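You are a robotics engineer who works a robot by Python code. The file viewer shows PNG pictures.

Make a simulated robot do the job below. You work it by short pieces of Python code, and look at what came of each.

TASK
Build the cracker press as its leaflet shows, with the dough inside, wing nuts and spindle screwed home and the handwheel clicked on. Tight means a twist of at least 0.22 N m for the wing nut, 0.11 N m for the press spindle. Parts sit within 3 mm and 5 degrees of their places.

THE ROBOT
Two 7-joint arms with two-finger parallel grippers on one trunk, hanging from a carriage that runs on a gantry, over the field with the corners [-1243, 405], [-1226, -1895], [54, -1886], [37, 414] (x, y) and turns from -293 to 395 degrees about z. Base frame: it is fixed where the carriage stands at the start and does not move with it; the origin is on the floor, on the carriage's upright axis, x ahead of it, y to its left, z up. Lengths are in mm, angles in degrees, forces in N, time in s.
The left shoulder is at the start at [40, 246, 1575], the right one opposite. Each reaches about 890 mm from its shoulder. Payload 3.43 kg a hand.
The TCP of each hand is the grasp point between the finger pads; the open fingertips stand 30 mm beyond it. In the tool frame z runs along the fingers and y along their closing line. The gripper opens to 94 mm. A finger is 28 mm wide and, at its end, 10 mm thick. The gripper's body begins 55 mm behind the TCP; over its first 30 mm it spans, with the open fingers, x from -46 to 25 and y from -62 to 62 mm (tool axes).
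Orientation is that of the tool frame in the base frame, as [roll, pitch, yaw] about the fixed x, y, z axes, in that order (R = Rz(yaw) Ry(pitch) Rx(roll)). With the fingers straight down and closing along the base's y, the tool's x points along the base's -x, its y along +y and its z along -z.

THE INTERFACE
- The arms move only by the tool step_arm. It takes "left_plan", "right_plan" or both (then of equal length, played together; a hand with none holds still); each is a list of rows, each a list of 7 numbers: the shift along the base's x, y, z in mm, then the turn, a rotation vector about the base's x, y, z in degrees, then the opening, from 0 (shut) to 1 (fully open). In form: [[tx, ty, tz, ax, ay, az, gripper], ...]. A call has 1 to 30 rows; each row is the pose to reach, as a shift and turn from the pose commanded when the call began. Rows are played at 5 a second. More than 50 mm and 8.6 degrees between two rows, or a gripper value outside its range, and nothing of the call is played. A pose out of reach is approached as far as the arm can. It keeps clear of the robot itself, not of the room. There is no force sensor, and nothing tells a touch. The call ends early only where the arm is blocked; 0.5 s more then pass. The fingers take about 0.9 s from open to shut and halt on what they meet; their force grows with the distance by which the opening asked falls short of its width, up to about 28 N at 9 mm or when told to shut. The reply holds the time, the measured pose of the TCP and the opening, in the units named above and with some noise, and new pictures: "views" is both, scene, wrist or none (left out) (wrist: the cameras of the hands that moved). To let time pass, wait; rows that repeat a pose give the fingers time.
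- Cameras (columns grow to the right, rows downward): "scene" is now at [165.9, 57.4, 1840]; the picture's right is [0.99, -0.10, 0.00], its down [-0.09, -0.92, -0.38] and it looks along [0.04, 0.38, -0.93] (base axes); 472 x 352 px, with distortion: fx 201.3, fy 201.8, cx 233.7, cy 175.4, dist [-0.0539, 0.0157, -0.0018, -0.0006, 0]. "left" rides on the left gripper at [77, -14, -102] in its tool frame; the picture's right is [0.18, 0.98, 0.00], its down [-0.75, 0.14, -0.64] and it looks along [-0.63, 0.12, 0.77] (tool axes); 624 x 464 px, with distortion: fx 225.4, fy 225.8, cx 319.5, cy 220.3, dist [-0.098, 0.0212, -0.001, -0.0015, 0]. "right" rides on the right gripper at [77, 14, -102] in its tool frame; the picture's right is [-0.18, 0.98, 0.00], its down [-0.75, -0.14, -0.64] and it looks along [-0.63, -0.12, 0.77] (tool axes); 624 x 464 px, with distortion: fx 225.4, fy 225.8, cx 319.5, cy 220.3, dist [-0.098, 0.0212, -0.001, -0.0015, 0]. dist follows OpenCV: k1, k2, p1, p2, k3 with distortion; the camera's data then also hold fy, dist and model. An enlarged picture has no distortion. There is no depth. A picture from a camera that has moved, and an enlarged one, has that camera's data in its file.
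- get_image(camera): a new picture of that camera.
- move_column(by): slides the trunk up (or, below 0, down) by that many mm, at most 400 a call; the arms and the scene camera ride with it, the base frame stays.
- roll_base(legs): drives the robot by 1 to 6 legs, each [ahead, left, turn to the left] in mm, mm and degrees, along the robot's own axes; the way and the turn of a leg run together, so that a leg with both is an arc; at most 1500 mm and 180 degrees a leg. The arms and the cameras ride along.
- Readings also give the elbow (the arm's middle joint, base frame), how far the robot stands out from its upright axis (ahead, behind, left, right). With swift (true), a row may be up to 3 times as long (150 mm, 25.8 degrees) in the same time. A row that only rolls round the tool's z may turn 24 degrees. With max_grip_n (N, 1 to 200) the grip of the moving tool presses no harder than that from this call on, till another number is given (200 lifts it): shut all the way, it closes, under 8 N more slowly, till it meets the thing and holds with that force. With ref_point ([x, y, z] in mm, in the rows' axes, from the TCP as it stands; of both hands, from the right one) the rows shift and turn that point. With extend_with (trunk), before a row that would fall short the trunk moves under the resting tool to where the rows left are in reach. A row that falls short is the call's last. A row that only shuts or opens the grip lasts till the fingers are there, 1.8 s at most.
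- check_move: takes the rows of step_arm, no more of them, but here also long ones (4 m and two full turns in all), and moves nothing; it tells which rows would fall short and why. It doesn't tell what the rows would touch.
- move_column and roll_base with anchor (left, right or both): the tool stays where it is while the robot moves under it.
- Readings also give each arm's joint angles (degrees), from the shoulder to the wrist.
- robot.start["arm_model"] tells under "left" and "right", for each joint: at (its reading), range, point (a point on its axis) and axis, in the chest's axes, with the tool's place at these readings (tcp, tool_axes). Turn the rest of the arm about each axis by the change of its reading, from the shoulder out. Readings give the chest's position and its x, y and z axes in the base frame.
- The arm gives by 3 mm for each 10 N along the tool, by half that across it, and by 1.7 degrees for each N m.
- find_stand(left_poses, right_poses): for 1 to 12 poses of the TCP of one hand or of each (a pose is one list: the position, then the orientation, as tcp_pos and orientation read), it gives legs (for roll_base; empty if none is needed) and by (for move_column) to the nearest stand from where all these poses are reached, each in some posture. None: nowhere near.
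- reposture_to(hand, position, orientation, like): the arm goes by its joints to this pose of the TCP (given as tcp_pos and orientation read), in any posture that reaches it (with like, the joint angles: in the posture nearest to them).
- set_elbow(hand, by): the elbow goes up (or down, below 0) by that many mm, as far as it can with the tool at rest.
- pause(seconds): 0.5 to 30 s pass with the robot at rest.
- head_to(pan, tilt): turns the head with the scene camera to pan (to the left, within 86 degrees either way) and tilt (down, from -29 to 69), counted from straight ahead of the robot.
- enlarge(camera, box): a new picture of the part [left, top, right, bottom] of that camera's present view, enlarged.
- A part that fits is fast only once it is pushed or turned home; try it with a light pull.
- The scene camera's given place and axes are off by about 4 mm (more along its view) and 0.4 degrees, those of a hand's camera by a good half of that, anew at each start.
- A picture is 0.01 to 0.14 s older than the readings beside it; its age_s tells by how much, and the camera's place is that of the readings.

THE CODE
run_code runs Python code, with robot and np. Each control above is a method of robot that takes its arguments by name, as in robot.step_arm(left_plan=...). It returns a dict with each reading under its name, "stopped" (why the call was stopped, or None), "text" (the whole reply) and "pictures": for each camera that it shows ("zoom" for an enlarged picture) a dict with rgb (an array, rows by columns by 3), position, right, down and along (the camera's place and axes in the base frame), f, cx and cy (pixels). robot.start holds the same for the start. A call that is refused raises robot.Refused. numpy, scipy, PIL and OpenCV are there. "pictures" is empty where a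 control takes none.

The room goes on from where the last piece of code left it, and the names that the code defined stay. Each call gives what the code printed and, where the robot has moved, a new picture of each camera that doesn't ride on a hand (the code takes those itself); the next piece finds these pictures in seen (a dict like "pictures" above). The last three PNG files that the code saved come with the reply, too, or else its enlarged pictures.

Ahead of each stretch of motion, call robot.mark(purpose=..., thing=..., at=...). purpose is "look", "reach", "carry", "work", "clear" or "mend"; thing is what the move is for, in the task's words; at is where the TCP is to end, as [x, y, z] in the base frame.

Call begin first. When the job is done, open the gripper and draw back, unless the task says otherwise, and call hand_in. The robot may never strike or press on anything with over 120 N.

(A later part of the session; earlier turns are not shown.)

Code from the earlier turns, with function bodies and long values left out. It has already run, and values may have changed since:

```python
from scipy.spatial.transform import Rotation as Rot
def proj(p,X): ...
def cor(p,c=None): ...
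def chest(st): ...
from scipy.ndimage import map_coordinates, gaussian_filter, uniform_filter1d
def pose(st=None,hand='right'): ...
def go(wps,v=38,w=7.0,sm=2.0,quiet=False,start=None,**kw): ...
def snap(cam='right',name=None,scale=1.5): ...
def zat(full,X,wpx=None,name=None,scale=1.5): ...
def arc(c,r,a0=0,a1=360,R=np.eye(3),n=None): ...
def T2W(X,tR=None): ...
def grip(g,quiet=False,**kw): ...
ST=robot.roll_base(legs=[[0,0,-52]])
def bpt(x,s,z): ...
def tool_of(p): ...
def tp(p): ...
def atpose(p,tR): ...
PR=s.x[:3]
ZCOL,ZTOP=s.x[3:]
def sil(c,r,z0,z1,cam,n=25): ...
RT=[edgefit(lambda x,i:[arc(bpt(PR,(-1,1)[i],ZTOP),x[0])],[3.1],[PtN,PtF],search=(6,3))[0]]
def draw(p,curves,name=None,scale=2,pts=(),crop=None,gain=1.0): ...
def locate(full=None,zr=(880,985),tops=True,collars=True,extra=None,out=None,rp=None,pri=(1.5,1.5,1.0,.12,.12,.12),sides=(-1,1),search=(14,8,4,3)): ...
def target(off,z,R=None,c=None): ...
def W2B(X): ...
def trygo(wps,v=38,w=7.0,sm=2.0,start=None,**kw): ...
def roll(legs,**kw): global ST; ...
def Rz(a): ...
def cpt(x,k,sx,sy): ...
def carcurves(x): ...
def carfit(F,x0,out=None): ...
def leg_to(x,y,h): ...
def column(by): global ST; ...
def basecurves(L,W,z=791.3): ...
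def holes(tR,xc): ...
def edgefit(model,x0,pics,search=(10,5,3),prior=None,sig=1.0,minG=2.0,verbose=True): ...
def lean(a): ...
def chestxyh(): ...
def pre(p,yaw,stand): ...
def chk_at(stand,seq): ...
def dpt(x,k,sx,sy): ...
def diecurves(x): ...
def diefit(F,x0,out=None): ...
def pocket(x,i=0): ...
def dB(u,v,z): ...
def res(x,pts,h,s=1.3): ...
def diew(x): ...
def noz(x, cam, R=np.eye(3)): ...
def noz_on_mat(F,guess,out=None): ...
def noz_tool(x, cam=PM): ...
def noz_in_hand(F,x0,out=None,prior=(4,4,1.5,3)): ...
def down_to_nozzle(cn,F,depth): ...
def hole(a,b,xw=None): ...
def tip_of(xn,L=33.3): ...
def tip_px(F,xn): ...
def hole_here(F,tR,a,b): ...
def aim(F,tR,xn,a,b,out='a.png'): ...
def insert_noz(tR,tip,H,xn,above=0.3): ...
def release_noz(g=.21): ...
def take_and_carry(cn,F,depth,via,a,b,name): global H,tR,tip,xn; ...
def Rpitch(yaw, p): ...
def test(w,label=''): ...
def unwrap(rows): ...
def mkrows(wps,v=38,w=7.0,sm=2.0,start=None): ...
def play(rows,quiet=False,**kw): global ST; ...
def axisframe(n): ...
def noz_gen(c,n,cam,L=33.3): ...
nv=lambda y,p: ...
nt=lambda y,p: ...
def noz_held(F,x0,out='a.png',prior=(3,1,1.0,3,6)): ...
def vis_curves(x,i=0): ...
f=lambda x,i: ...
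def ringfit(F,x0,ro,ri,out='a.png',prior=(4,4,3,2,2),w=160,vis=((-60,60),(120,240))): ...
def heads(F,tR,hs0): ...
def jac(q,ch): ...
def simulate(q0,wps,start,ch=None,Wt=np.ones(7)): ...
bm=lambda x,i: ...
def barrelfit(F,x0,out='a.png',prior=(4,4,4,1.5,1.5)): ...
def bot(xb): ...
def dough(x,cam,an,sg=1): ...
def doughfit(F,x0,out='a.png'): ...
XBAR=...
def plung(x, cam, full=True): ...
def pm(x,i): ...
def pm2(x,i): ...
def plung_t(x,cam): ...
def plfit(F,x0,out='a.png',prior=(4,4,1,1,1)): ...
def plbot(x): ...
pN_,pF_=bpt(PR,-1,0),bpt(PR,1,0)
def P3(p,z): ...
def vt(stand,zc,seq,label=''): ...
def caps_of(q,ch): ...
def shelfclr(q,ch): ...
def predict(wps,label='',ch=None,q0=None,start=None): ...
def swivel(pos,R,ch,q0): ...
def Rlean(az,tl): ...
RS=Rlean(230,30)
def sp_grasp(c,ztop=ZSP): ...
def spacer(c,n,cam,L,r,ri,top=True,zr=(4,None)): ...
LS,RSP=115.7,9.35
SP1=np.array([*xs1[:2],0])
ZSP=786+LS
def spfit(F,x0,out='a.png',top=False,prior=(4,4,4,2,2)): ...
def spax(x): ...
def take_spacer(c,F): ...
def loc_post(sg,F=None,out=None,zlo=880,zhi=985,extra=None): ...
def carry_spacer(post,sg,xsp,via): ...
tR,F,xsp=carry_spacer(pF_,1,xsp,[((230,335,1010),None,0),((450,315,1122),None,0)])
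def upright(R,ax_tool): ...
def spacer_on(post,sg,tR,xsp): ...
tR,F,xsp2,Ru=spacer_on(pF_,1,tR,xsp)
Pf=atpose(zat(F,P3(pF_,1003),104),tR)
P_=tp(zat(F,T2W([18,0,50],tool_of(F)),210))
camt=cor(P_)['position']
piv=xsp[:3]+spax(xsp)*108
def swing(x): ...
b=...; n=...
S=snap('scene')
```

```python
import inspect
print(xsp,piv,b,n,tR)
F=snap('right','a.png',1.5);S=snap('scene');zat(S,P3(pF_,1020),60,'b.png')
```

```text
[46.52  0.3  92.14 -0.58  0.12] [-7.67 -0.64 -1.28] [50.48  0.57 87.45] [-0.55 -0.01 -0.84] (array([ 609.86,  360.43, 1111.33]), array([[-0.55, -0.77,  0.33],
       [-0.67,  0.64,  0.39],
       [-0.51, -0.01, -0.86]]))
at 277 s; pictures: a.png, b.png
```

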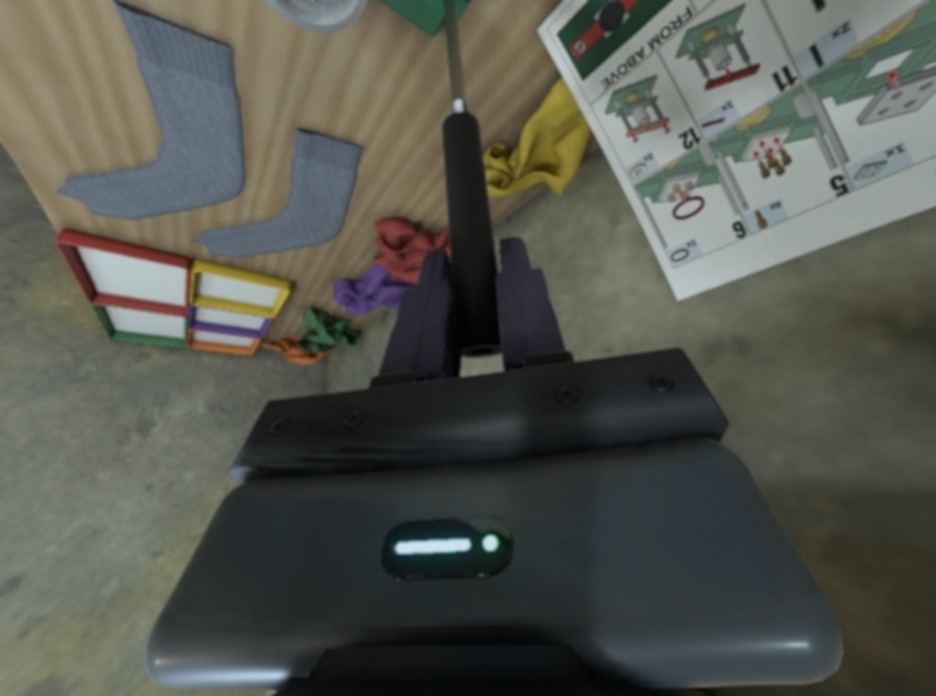

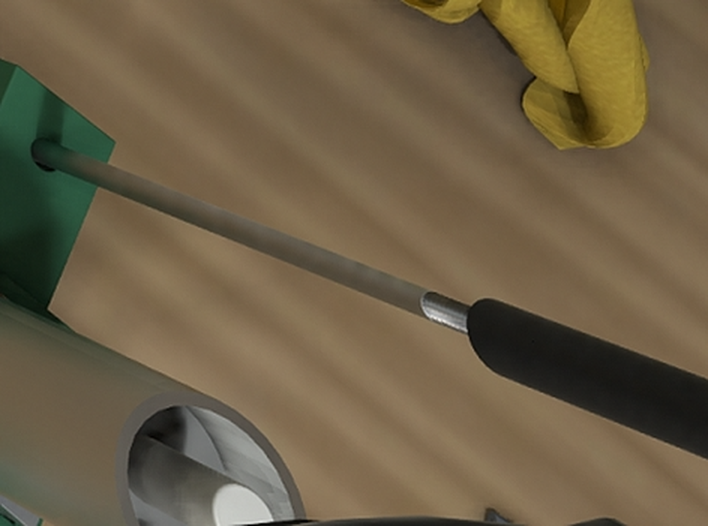

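```python
robot.mark(purpose='mend',thing='spacer',at=[611.,362.,1115.])
play([[0,0,5,0,0,0,0],[0,0,11,0,0,0,0]])
F=snap('right');tR,F=loc_post(1,F,out='b.png')
P_=tp(zat(F,T2W([18,0,50],tool_of(F)),210));cam=cor(P_)['position']
f=lambda x,i:spacer(*swing(x),cam,LS,RSP,4.5,False,(4,62))
xs=edgefit(f,[-3,2,0],[P_],search=(10,6,3),prior=(3,2,.5),minG=.5);draw(P_,f(xs,0),'a.png',1.3,gain=1.6,crop=(200,0,620,590))
b,n=swing(xs);print(b,n,W2B(T2W(b,tR)),tR[1]@n)
S=snap('scene');Zs=zat(S,P3(pF_,1020),60,'c.png')
```

```text
t 277.5 tcp [610.3, 358.5, 1114.4] [-179.6, 30.0, -129.5] gap 21.6 q [-50.7, 11.2, 79.9, 98.2, -56.4, -42.0, 83.5] elb [426.7, -20.7, 1324.0] chest [38.2, -114.5, 1535.3] stopped None
  NOTE ["right joints allow a turn about the tool's z of: [340.0, -270.0]"]
fit [-1.44 -1.46 -0.   -0.03  0.08 -0.  ] n 80 med px 0.5
located tcp [ 607.58  356.97 1113.77] [-179.59   29.86 -129.58] | reading [610.3, 358.5, 1114.4] [-179.6, 30.0, -129.5]
fit [-0.21  2.65 -0.05] n 81 med px 0.24
[44.85  0.35 90.04] [-0.5  -0.01 -0.87] [[  78.46    0.2  1013.35]] [ 0. -0.  1.]
at 277 s; pictures: scene, b.png, a.png, c.png
```

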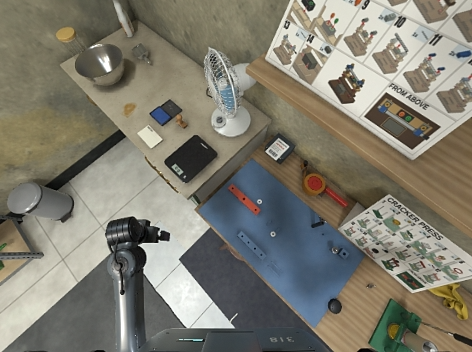

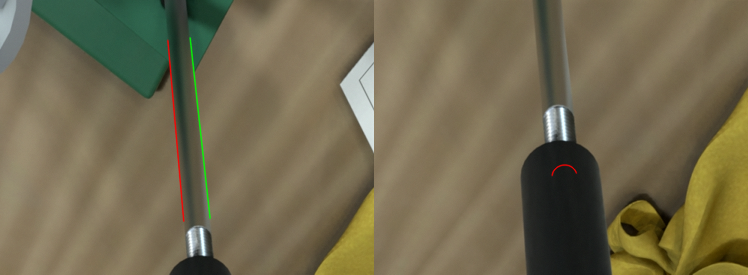

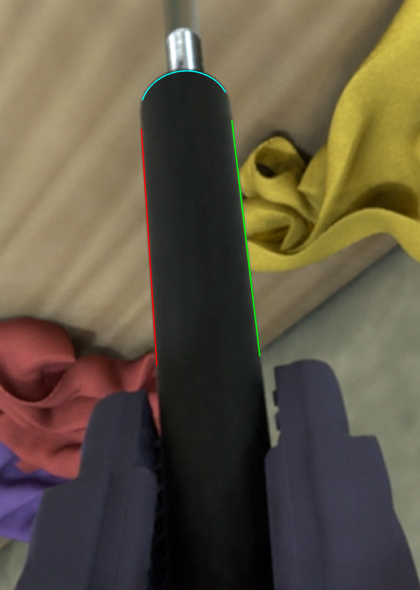

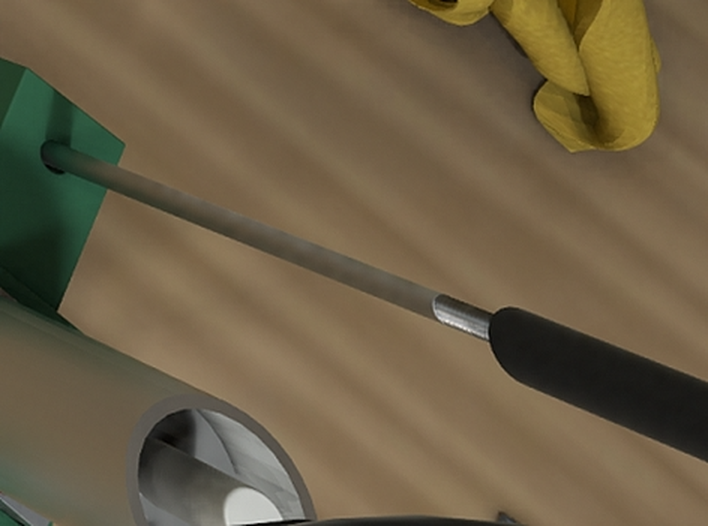

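```python
Zh=zat(F,P3(pF_,1005),104)
def relfit(Z,r_post=4.0,z0=1013.3,name=None):
    cam=cor(Z)['position'];d=cam[:2]-pF_[:2];an=np.degrees(np.arctan2(d[1],d[0]));e=np.r_[d/np.linalg.norm(d),0];l=np.array([-e[1],e[0],0])
    # post: lateral shift at two heights, thread start height
    def mp(x,i):
        cs=sil(P3(pF_,0),r_post,945,988,cam,30)
        cs=[c+np.outer(x[0]+x[1]*(c[:,2]-1011)/100,l) for c in cs]
        cs+=[c+np.outer(x[0]+x[1]*(c[:,2]-1011)/100,l) for c in sil(P3(pF_,0),x[3],995,1003,cam,10)]
        return cs+[arc(P3(pF_,x[2])+l*(x[0]-.2*x[1]),4.0,an-60,an+60,n=16)]
    xp=edgefit(mp,[0,0,991.5,3.9],[Z],search=(16,8,4,3),prior=(5,2,5,.3),minG=.5)
    def ms(x,i):
        c=P3(pF_,x[2])+l*x[0];nn=np.array([0,0,1.])+l*x[1]/100;nn/=np.linalg.norm(nn)
        return spacer(c,nn,cam,LS,x[3],4.5,False,(4,40))
    xs_=edgefit(ms,[xp[0],0,xp[2]+z0-991.5,9.35],[Z],search=(16,8,4,3),prior=(5,2,5,1),minG=.5)
    print('az',an,'lateral dir',l.round(2),'offset',xs_[0]-xp[0],'apparent foot z',xs_[2]-xp[2]+991.5,'elev',np.degrees(np.arctan2(cam[2]-1011,np.linalg.norm(d))))
    if name: draw(Z,mp(xp,0)+ms(xs_,0),name,1.6,gain=1.3)
    return xp,xs_
r1=relfit(Zs,name='a.png');r2=relfit(Zh,name='b.png')
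for X in (P3(pF_,1011),P3(pF_,1012),P3(pF_,1011)+[.84,.54,0]): print(proj(cor(Zs),X)*1.5)
zat(S,P3(pN_,1000),60,'c.png');
```

```text
fit [ -0.29  -0.23 991.26   3.67] n 96 med px 0.25
fit [   1.49    0.98 1011.82    9.4 ] n 81 med px 0.01
az -155.86304375973617 lateral dir [ 0.41 -0.91  0.  ] offset 1.7767126406866147 apparent foot z 1012.0654192113645 elev 44.915520342879454
fit [  0.85   1.86 996.04   2.25] n 83 med px 0.96
fit [   1.01    0.23 1014.54    9.34] n 65 med px 0.22
az -136.25146661304152 lateral dir [ 0.69 -0.72  0.  ] offset 0.15595873869574262 apparent foot z 1009.9923839974051 elev 51.43889998049611
Traceback (most recent call last):
  File "code140", line 20, in <module>
    for X in (P3(pF_,1011),P3(pF_,1012),P3(pF_,1011)+[.84,.54,0]): print(proj(cor(Zs),X)*1.5)
                                        ~~~~~~~~~~~~^~~~~~~~~~~~
TypeError: can only concatenate tuple (not "list") to tuple
at 277 s; pictures: a.png, b.png
```

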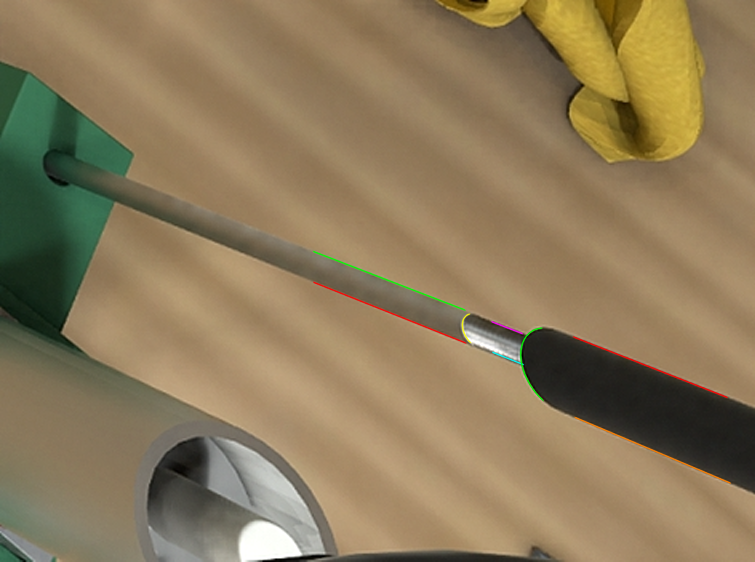

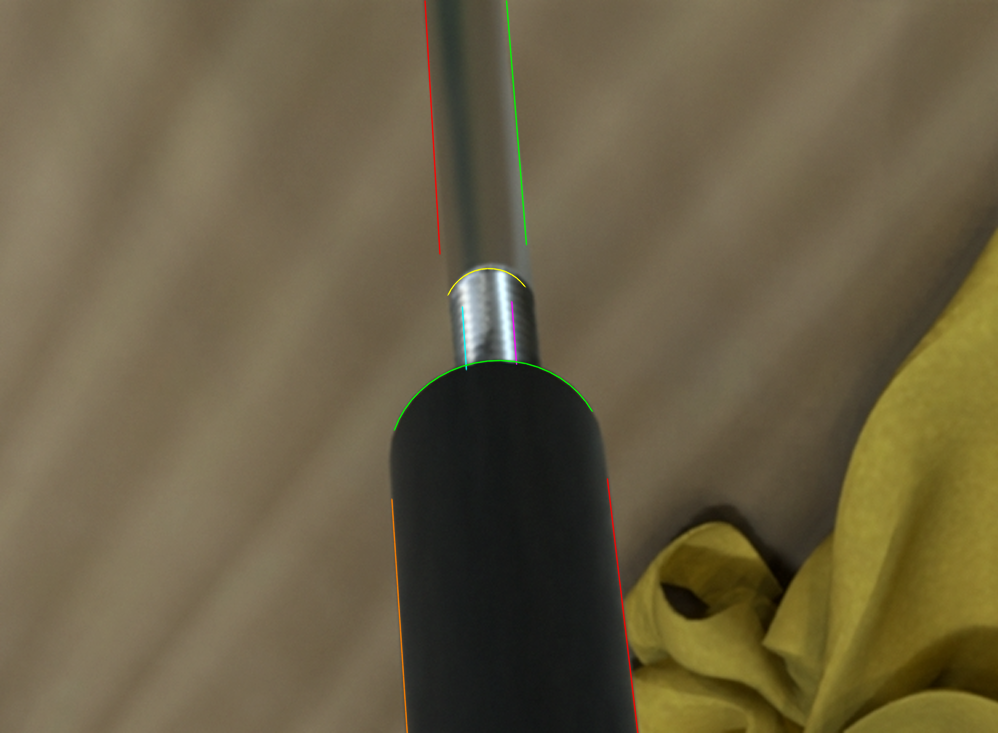

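```python
def relfit(Z,post,xp0,z0=1013.3,name=None,pri=(2,.3,2,.15)):
    cam=cor(Z)['position'];d=cam[:2]-post[:2];an=np.degrees(np.arctan2(d[1],d[0]));e=np.r_[d/np.linalg.norm(d),0];l=np.array([-e[1],e[0],0])
    def mp(x,i):
        cs=sil(P3(post,0),4.0,x[2]-45,x[2]-3,cam,20)+sil(P3(post,0),x[3],x[2]+1,x[2]+9,cam,24)
        cs=[c+np.outer(x[0]+x[1]*(c[:,2]-1011)/100,l) for c in cs]
        return cs+[arc(P3(post,x[2])+l*(x[0]-.2*x[1]),4.0,an-50,an+50,n=16)]
    xp=edgefit(mp,xp0,[Z],search=(6,4,3),prior=pri,minG=.5)
    def ms(x,i):
        c=P3(post,x[2])+l*x[0];nn=np.array([0,0,1.])+l*x[1]/100;nn/=np.linalg.norm(nn)
        return spacer(c,nn,cam,LS,x[3],4.5,False,(2,40))
    xs_=edgefit(ms,[xp[0],0,xp[2]+z0-991.5,9.35],[Z],search=(16,8,4,3),prior=(5,2,5,1),minG=.5)
    el=(cam[2]-1011)/np.linalg.norm(d)
    print('az',round(an,1),'offset',round(xs_[0]-xp[0],2),'apparent foot z',round(xs_[2]-xp[2]+991.5,2),'tan el',round(el,2))
    if name: draw(Z,mp(xp,0)+ms(xs_,0),name,1.4,gain=1.3)
    return dict(e=e,l=l,off=xs_[0]-xp[0],z=xs_[2]-xp[2]+991.5,el=el,xp=xp)
def joint(rs,zp=None,sz=.6):
    A=[];y=[]
    for r in rs:
        A.append(np.r_[r['l'][:2],0]/.15);y.append(r['off']/.15)
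        A.append(np.r_[-r['e'][:2]*r['el'],1]/.4);y.append(r['z']/.4)
    if zp: A.append([0,0,1/sz]);y.append(zp/sz)
    s=np.linalg.lstsq(np.array(A),np.array(y),rcond=None)[0];return s,(np.array(A)@s-y).round(1)
r1=relfit(Zs,pF_,[-.3,0,991.3,3.8],name='a.png');r2=relfit(Zh,pF_,[.5,0,995.5,3.8],z0=1010,name='b.png')
print(joint([r1,r2]),joint([r1,r2],1013.7))
zat(S,np.array(P3(pN_,1000)),60,'c.png');
```

```text
fit [ -0.42  -0.32 991.25   3.59] n 104 med px 0.26
fit [   1.49    1.01 1011.82    9.4 ] n 81 med px 0.01
az -155.9 offset 1.91 apparent foot z 1012.08 tan el 1.0
fit [  0.2    0.3  995.84   3.81] n 99 med px 0.36
fit [   1.01    0.21 1014.54    9.34] n 65 med px 0.21
az -136.3 offset 0.81 apparent foot z 1010.2 tan el 1.25
(array([  -2.02,   -3.03, 1014.91]), array([ 0.2, -0.6, -0.1,  0.6])) (array([  -1.57,   -2.73, 1014.19]), array([-0.4, -1.1,  0.5,  0.5,  0.8]))
at 277 s; pictures: a.png, b.png, c.png
```

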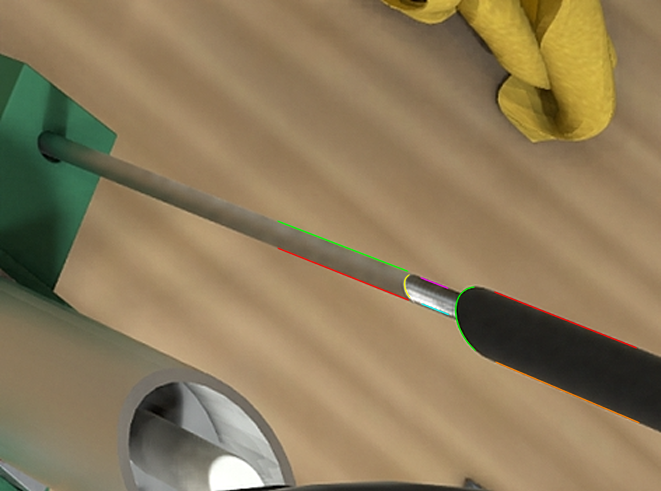

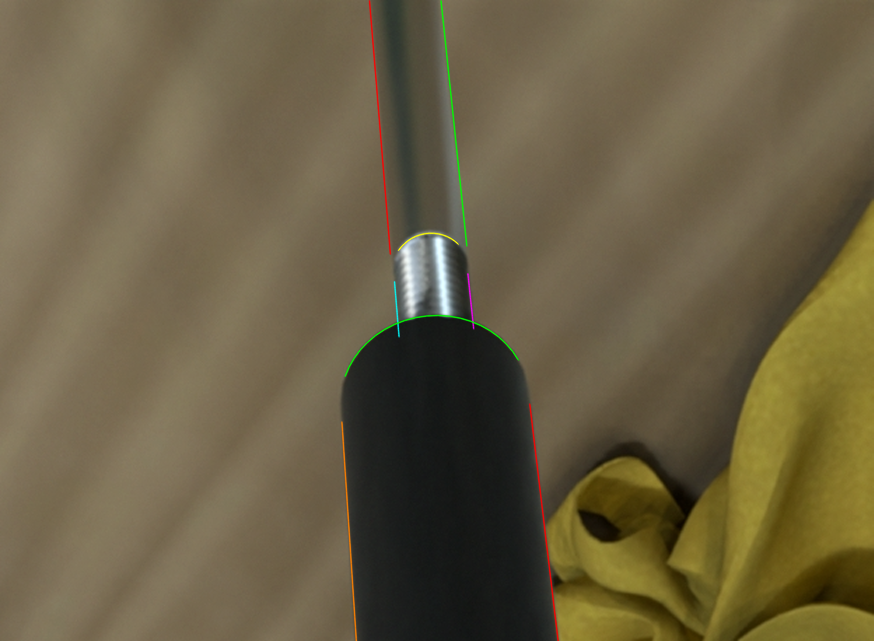

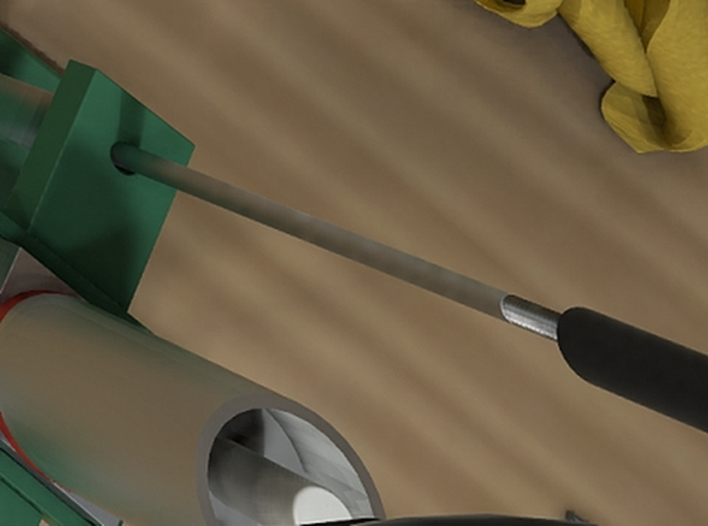

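```python
play([[1.7,2.8,-.5,0,0,0,0],[1.7,2.8,-.5,0,0,0,0]])
def both(post,xh0,z0=1013,zp=None):
    F=snap('right');S=snap('scene');Zs=zat(S,np.array(P3(post,1020)),60);Zh=zat(F,np.array(P3(post,1005)),104)
    r1=relfit(Zs,post,[-.4,0,991.3,3.7],z0,name='a.png');r2=relfit(Zh,post,xh0,z0,name='b.png')
    print(joint([r1,r2]),joint([r1,r2],zp) if zp else '');return F,r1,r2
F,r1,r2=both(pF_,r2['xp'],1013,1013.8)
```

```text
t 277.9 tcp [610.0, 361.7, 1112.8] [-179.6, 30.0, -129.5] gap 21.6 q [-50.5, 11.9, 79.8, 97.3, -56.1, -42.0, 83.2] elb [429.0, -19.5, 1323.7] chest [38.3, -114.3, 1535.5] stopped None
  NOTE ["right joints allow a turn about the tool's z of: [340.0, -270.0]"]
fit [ -0.43  -0.33 991.17   3.58] n 104 med px 0.27
fit [  -0.87    0.96 1014.2     9.36] n 81 med px 0.01
az -155.9 offset -0.44 apparent foot z 1014.53 tan el 1.0
fit [ -0.39   0.41 995.49   3.82] n 100 med px 0.25
fit [  -0.7     0.25 1018.35    9.07] n 60 med px 0.23
az -137.0 offset -0.31 apparent foot z 1014.36 tan el 1.29
(array([   0.  ,    0.46, 1014.15]), array([ 0.2, -0.5, -0.1,  0.5])) (array([   0.14,    0.54, 1013.94]), array([ 0. , -0.6,  0.1,  0.5,  0.2]))
at 278 s; pictures: scene, a.png, b.png
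```

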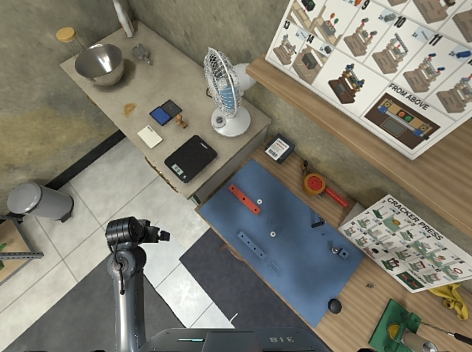

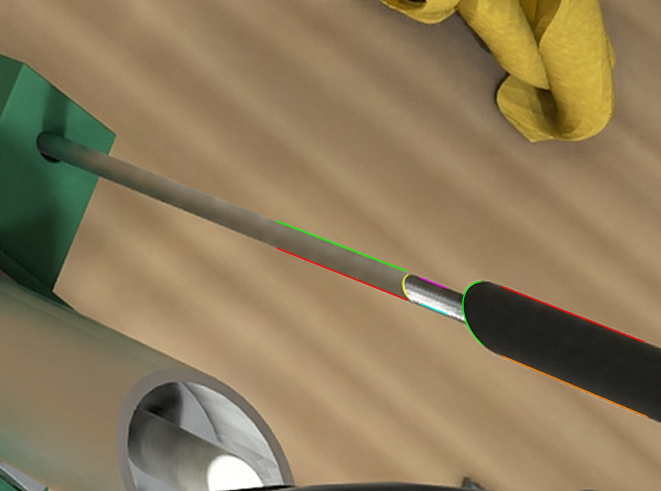

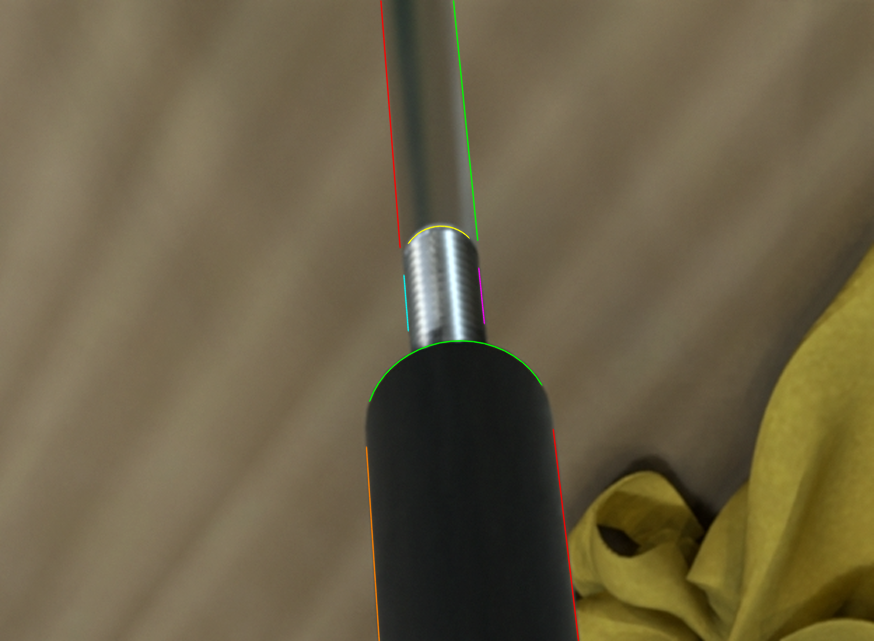

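```python
robot.mark(purpose='carry',thing='spacer',at=[611.,362.,962.])
play([[0,-.3,-2.5,0,0,0,0],[0,-.3,-5,0,0,0,0],[0,-.3,-8,0,0,0,0]])
F,r1,r2=both(pF_,r2['xp'],1006,1006)
```

```text
t 278.9 tcp [611.3, 364.4, 1110.8] [-179.5, 30.3, -129.6] gap 21.6 q [-50.3, 11.6, 79.3, 97.2, -54.8, -42.0, 82.2] elb [432.0, -15.5, 1323.8] chest [39.0, -114.6, 1535.8] stopped None
  NOTE ["right joints allow a turn about the tool's z of: [340.0, -260.0]"]
fit [ -0.45  -0.33 991.23   3.58] n 104 med px 0.26
fit [  -0.94    0.41 1010.56    9.34] n 80 med px 0.01
az -155.9 offset -0.49 apparent foot z 1010.84 tan el 1.0
fit [ -0.1    0.26 996.05   4.27] n 82 med px 0.68
fit [   1.09   -0.04 1010.8     8.98] n 64 med px 0.25
az -136.3 offset 1.19 apparent foot z 1006.25 tan el 1.28
(array([   2.89,    1.42, 1004.98]), array([ 2.5, -6.6, -1.5,  6.6])) (array([   2.5 ,    1.17, 1005.58]), array([ 3. , -6.2, -2.1,  6.7, -0.7]))
at 279 s; pictures: scene, a.png, b.png
```

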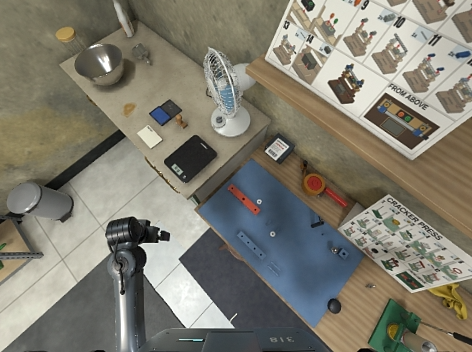

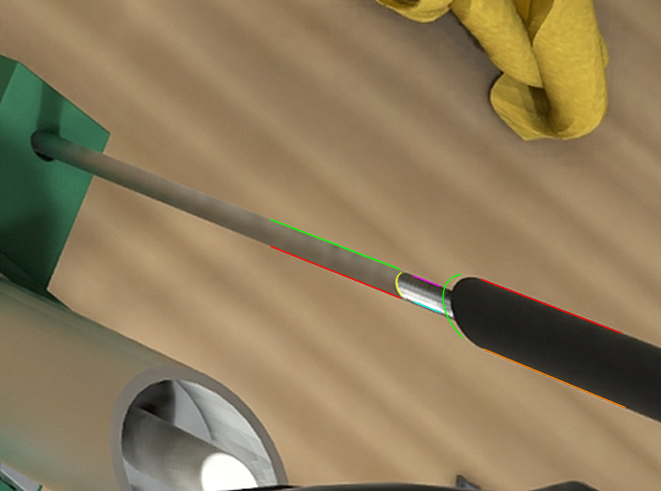

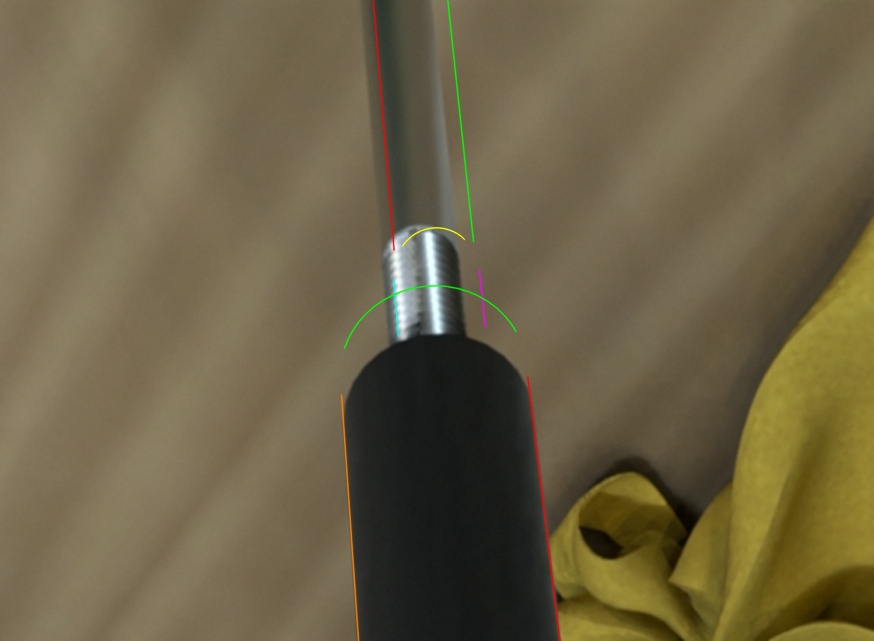

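```python
F=snap('right');S=snap('scene');Zs=zat(S,np.array(P3(pF_,1020)),60);Zh=zat(F,np.array(P3(pF_,1005)),104)
r1=relfit(Zs,pF_,[-.4,0,991.3,3.6],1013,name='a.png');r2=relfit(Zh,pF_,[1.5,.3,996,3.8],1013,name='b.png')
for r in (r1,r2): print((r['l']*r['off']+r['e']*(1011.1-r['z'])/r['el']).round(2))
print(joint([r1,r2]))
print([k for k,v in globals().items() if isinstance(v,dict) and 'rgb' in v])
```

```text
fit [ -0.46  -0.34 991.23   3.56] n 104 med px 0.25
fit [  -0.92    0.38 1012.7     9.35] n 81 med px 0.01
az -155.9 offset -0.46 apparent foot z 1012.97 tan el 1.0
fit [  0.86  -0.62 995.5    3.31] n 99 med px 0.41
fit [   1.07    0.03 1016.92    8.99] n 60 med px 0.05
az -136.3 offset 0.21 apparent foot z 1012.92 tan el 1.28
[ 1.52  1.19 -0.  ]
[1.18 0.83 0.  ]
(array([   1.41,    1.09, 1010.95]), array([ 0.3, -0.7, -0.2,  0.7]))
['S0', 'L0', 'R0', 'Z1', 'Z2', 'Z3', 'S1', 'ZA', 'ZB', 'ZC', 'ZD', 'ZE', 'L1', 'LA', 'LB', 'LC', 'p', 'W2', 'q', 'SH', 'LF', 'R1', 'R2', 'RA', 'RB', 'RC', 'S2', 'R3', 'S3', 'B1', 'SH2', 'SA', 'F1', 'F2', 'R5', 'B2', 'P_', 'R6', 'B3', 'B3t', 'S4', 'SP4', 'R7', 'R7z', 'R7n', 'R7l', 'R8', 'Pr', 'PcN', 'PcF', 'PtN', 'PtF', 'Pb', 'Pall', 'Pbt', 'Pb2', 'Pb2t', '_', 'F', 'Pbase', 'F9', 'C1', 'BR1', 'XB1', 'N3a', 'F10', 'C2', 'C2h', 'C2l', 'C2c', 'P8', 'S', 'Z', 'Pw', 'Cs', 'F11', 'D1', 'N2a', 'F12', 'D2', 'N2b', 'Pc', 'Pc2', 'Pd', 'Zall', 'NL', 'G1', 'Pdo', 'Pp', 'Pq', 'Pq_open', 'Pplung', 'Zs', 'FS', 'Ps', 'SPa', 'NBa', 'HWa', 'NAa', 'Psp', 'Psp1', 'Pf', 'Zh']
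at 279 s; pictures: a.png, b.png
```

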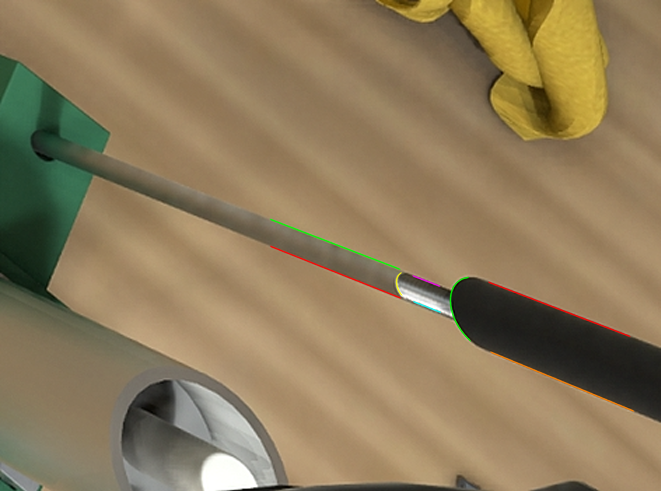

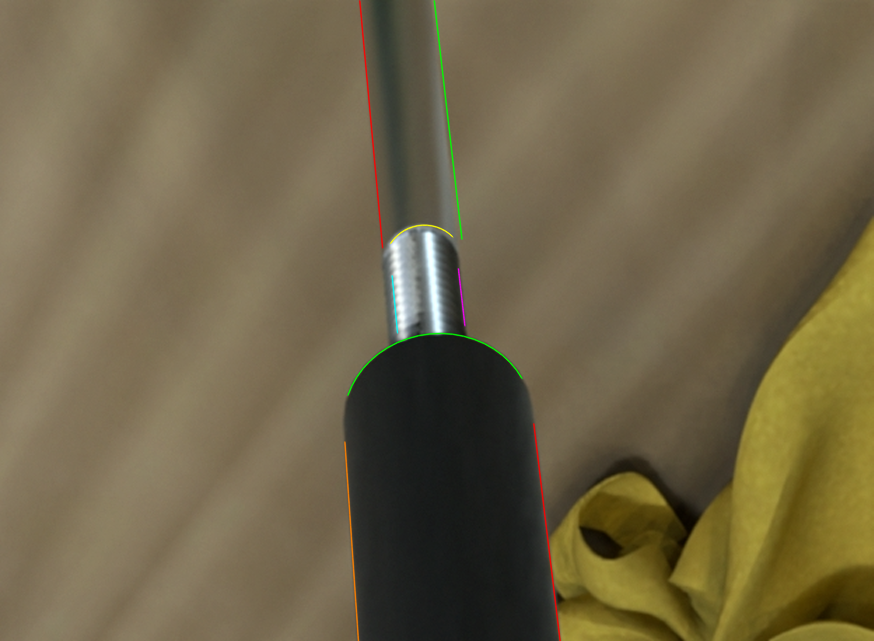

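```python
robot.mark(purpose='mend',thing='spacer',at=[609.,360.,1113.])
play([[-.6,-.4,7,0,0,0,0],[-1.3,-1,13,0,0,0,0],[-1.3,-1,13,0,0,0,0],[-1.3,-1,10.5,0,0,0,0],[-1.3,-1,8,0,0,0,0]])
def both(post,z0=1013,zp=None,scene=True):
    F=snap('right');Zh=zat(F,np.array(P3(post,1005)),104);rs=[]
    if scene:
        S=snap('scene');Zs=zat(S,np.array(P3(post,1020)),60);rs.append(relfit(Zs,post,[-.4,0,991.3,3.6],z0,name='a.png'))
    # start the post fit from the spacer-independent bright thread
    cam=cor(Zh)['position'];d=cam[:2]-post[:2];e=np.r_[d/np.linalg.norm(d),0];l=np.array([-e[1],e[0],0]);an=np.degrees(np.arctan2(d[1],d[0]))
    im=gaussian_filter(np.asarray(Zh['rgb'],float),(1,1,0));G=np.sqrt(sum((np.gradient(im[...,k],axis=a)**2 for k in range(3) for a in (0,1))));best=(-1,)
    for a in np.arange(-4,4.01,.2):
        for z in np.arange(986,999,.3):
            c=np.array(P3(post,z))+l*a;pts=np.vstack(sil(c,3.8,z+1,z+7,cam,10)+[arc(c,4,an-70,an+70,n=20)]);uv=proj(cor(Zh),pts)
            s=np.minimum(map_coordinates(G,[uv[:,1],uv[:,0]],order=1),6).mean()
            if s>best[0]: best=(s,a,z)
    rs.append(relfit(Zh,post,[best[1],0,best[2],3.8],z0,name='b.png',pri=(2,.2,2,.05)))
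    if scene: print(joint(rs),joint(rs,zp) if zp else '')
    return F,rs
F,rs=both(pF_,1013,1013)
```

```text
t 280.1 tcp [609.2, 360.5, 1113.3] [-179.6, 30.0, -129.6] gap 21.6 q [-50.5, 11.5, 79.9, 97.7, -56.2, -42.0, 83.2] elb [428.1, -18.8, 1325.3] chest [37.5, -114.2, 1535.3] stopped None
  NOTE ["right joints allow a turn about the tool's z of: [340.0, -270.0]"]
fit [ -0.4   -0.36 991.15   3.56] n 104 med px 0.25
fit [  -0.13    1.55 1013.19    9.37] n 81 med px 0.0
az -155.9 offset 0.27 apparent foot z 1013.54 tan el 1.0
fit [ -0.53  -0.39 994.79   3.52] n 100 med px 0.49
fit [  -0.08    0.5  1016.58    9.21] n 63 med px 0.24
az -136.6 offset 0.45 apparent foot z 1013.28 tan el 1.26
(array([   0.59,   -0.05, 1012.91]), array([ 0.1, -0.3, -0.1,  0.3])) (array([   0.56,   -0.07, 1012.96]), array([ 0.2, -0.3, -0.1,  0.3, -0.1]))
at 280 s; pictures: scene, a.png, b.png
```

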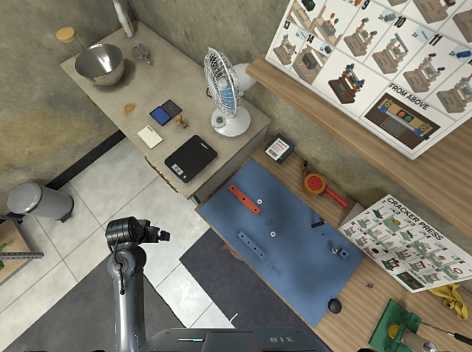

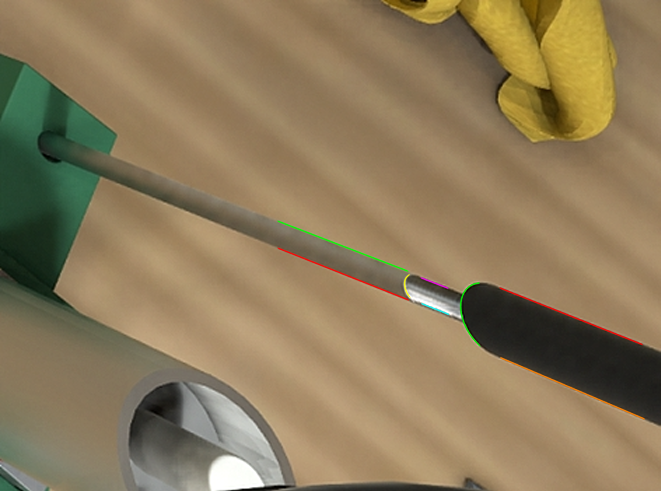

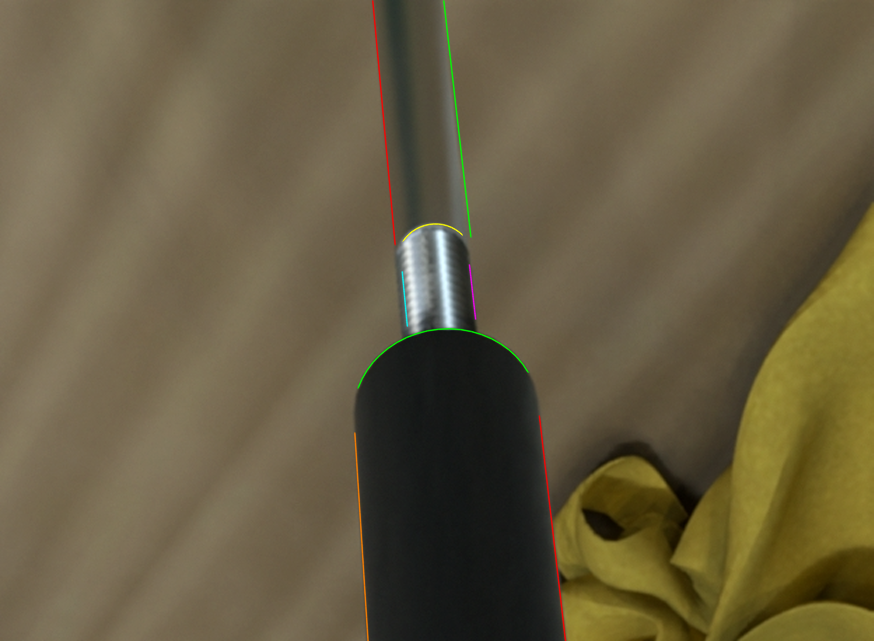

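```python
robot.mark(purpose='carry',thing='spacer',at=[609.,360.,962.])
play([[-.7,0,-1,0,0,0,0],[-.7,0,-3,0,0,0,0],[-.7,0,-5,0,0,0,0],[-.7,0,-7,0,0,0,0]])
F,rs=both(pF_,1008,1006)
```

```text
t 281.2 tcp [608.9, 360.7, 1106.9] [-179.5, 30.0, -129.6] gap 21.6 q [-50.1, 11.4, 79.1, 97.1, -54.7, -42.1, 82.0] elb [425.6, -22.5, 1322.9] chest [37.5, -114.2, 1535.3] stopped None
  NOTE ["right joints allow a turn about the tool's z of: [340.0, -260.0]"]
fit [ -0.28  -0.12 991.08   3.62] n 104 med px 0.47
fit [  -0.95    1.42 1006.31    9.38] n 81 med px 0.01
az -155.9 offset -0.67 apparent foot z 1006.73 tan el 1.0
fit [ -0.73  -0.3  995.18   3.68] n 92 med px 1.34
fit [  -1.21    0.41 1010.57    9.19] n 71 med px 0.23
az -137.2 offset -0.48 apparent foot z 1006.89 tan el 1.22
(array([   0.12,    0.77, 1006.23]), array([ 0.1, -0.2, -0. ,  0.2])) (array([   0.21,    0.83, 1006.09]), array([-0.1, -0.3,  0.1,  0.2,  0.1]))
at 281 s; pictures: scene, a.png, b.png
```

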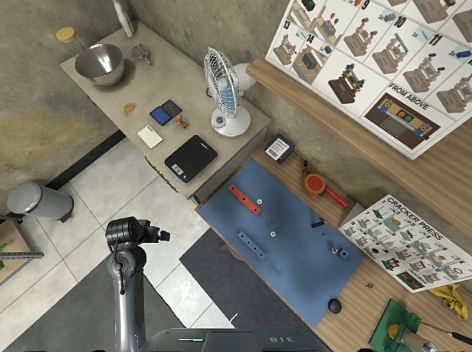

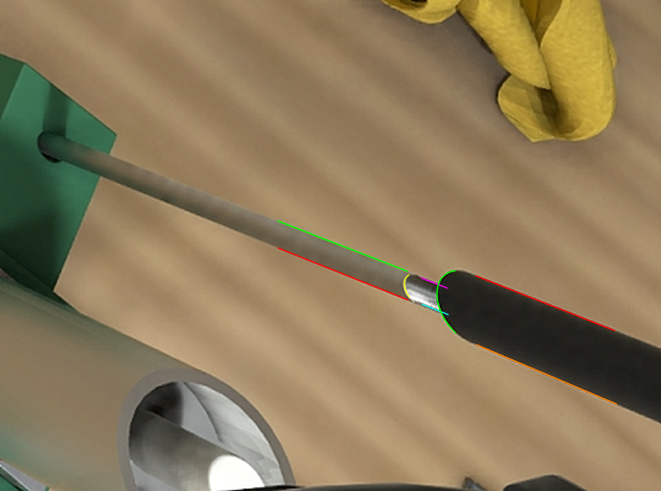

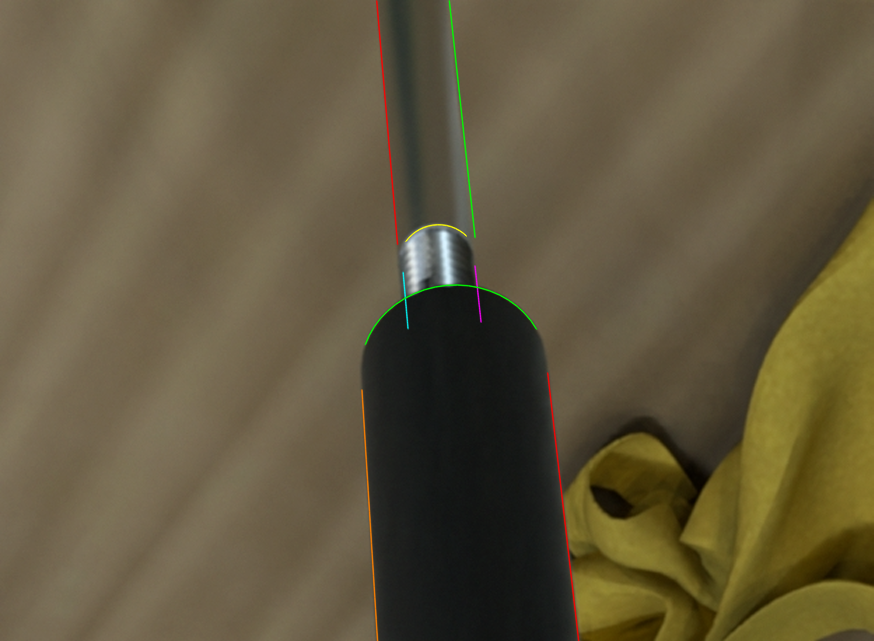

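```python
t,R=pose()
go([(t+[.6,.8,-25],None,0,7),(t+[.9,1.3,-130],None,0,15),(t+[.9,1.3,-144.5],None,0,7)],sm=1.5)
F=snap('right','a.png',1.3);S=snap('scene');zat(S,np.array(P3(pF_,900)),70,'b.png');zat(F,np.array(P3(pF_,862)),104,'c.png');
```

```text
t 284.5 tcp [611.0, 362.0, 962.3] [-179.5, 30.0, -129.6] gap 21.6 q [-42.4, 12.4, 64.0, 75.8, -28.2, -32.6, 61.6] elb [405.9, 11.7, 1286.7] chest [37.5, -114.2, 1535.3] stopped None
  NOTE ["right joints allow a turn about the tool's z of: [270.0, -270.0]"]
at 285 s; pictures: scene, a.png, b.png, c.png
```

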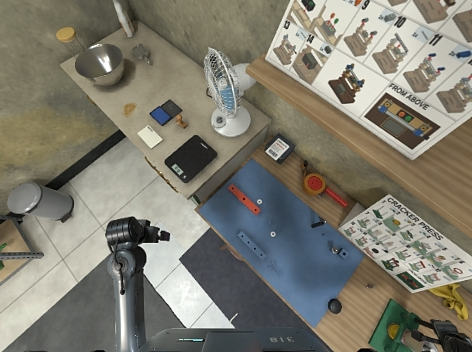

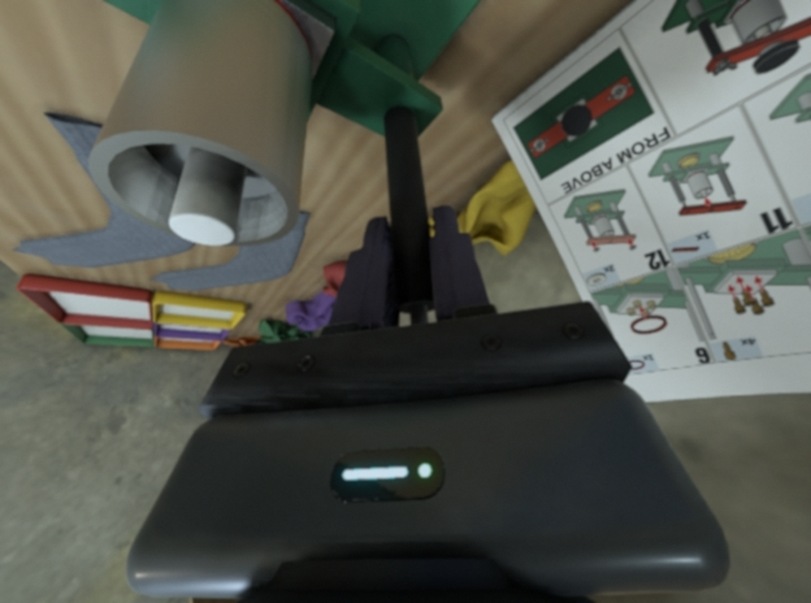

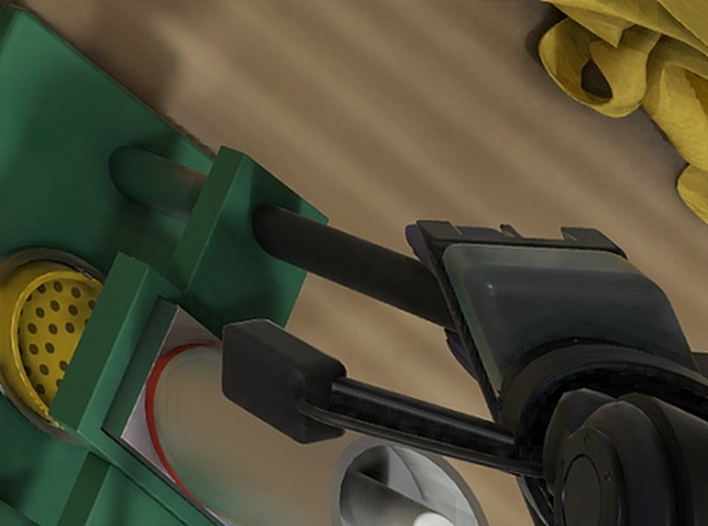

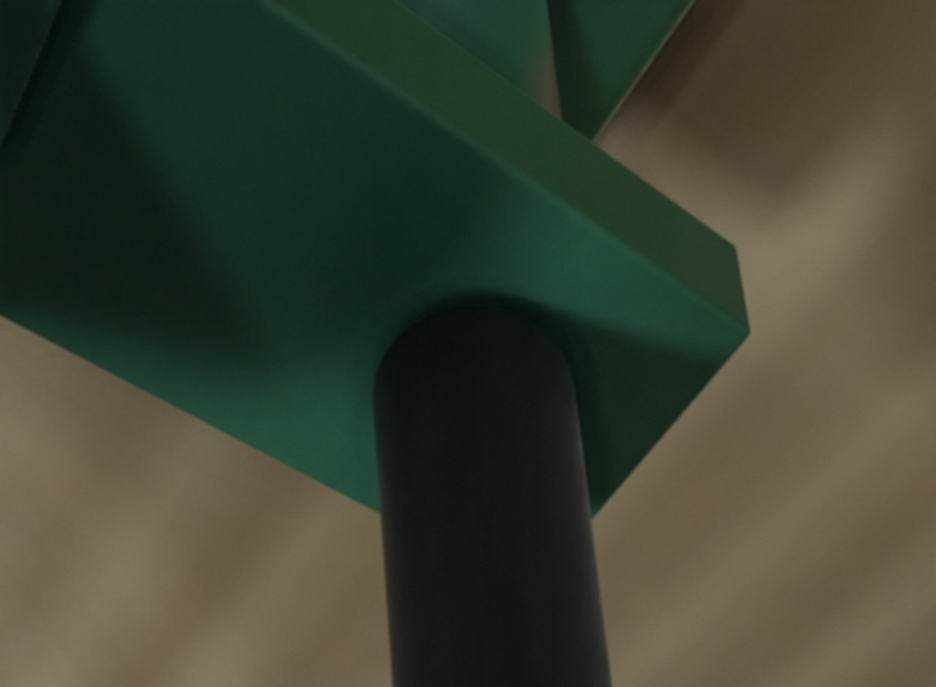

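```python
print(SP1,ZSP)
t,R=pose();G=sp_grasp(SP1,ZSP);Hh=G-RS@[0,0,55]
w=[(t-RS@[0,0,95],RS,.4,22),((420,320,1050),RS,.4),((150,345,1000),RS,.4),(Hh,RS,.4,25)]
predict(w);test(w);print(G,Hh)
```

```text
[ 89.6  398.34   0.  ] 901.7
 end q [ -6.  23. -34.  88.  69. -78.  54.] | shelf (134, 'elb') q [-12.  41. -45. 107.  84. -88.  54.] | min [-50.  -9. -45.  77. -40. -88.  41.] max [ -6.  41.  70. 123.  84. -33.  73.]
 23 every row is in reach
[ 84.78 392.6  889.69] [ 67.1  371.53 937.32]
at 285 s; pictures: scene
```

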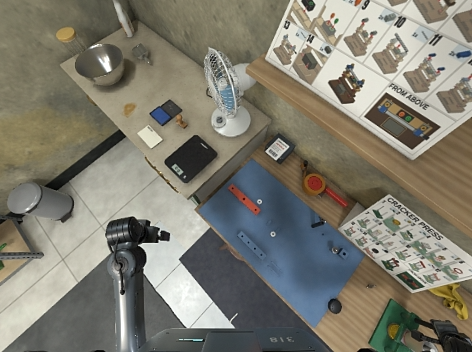

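```python
robot.mark(purpose='clear',thing='spacer',at=[float(v) for v in w[0][0]])
grip(.4,quiet=True)
robot.mark(purpose='reach',thing='spacer',at=[float(v) for v in G])
go(w,v=40)
F=snap('right','a.png',1.3);Psp2=zat(F,np.array(P3(SP1,860)),200)
cam=cor(Psp2)['position']
f=lambda x,i:spacer(np.array([x[0],x[1],786]),np.array([0,0,1.]),cam,LS,RSP,4.5,True,(4,100))
x=edgefit(f,SP1[:2],[Psp2],search=(14,8,4,3),prior=(5,5),minG=.5);draw(Psp2,f(x,0),'b.png',1.3,gain=1.5);
S=snap('scene');zat(S,np.array(P3(pF_,940)),80,'c.png');
```

```text
t 290.5 tcp [65.4, 370.1, 937.4] [-179.9, 30.1, -129.7] gap 37.6 q [-5.6, 27.4, -39.0, 90.3, 61.1, -82.1, 65.8] elb [287.0, 179.2, 1225.5] chest [38.3, -114.5, 1535.6] stopped None
  NOTE ["right joints allow a turn about the tool's z of: [160.0, -360.0]"]
fit [ 89.66 398.31] n 137 med px 0.49
at 290 s; pictures: scene, a.png, b.png, c.png
```

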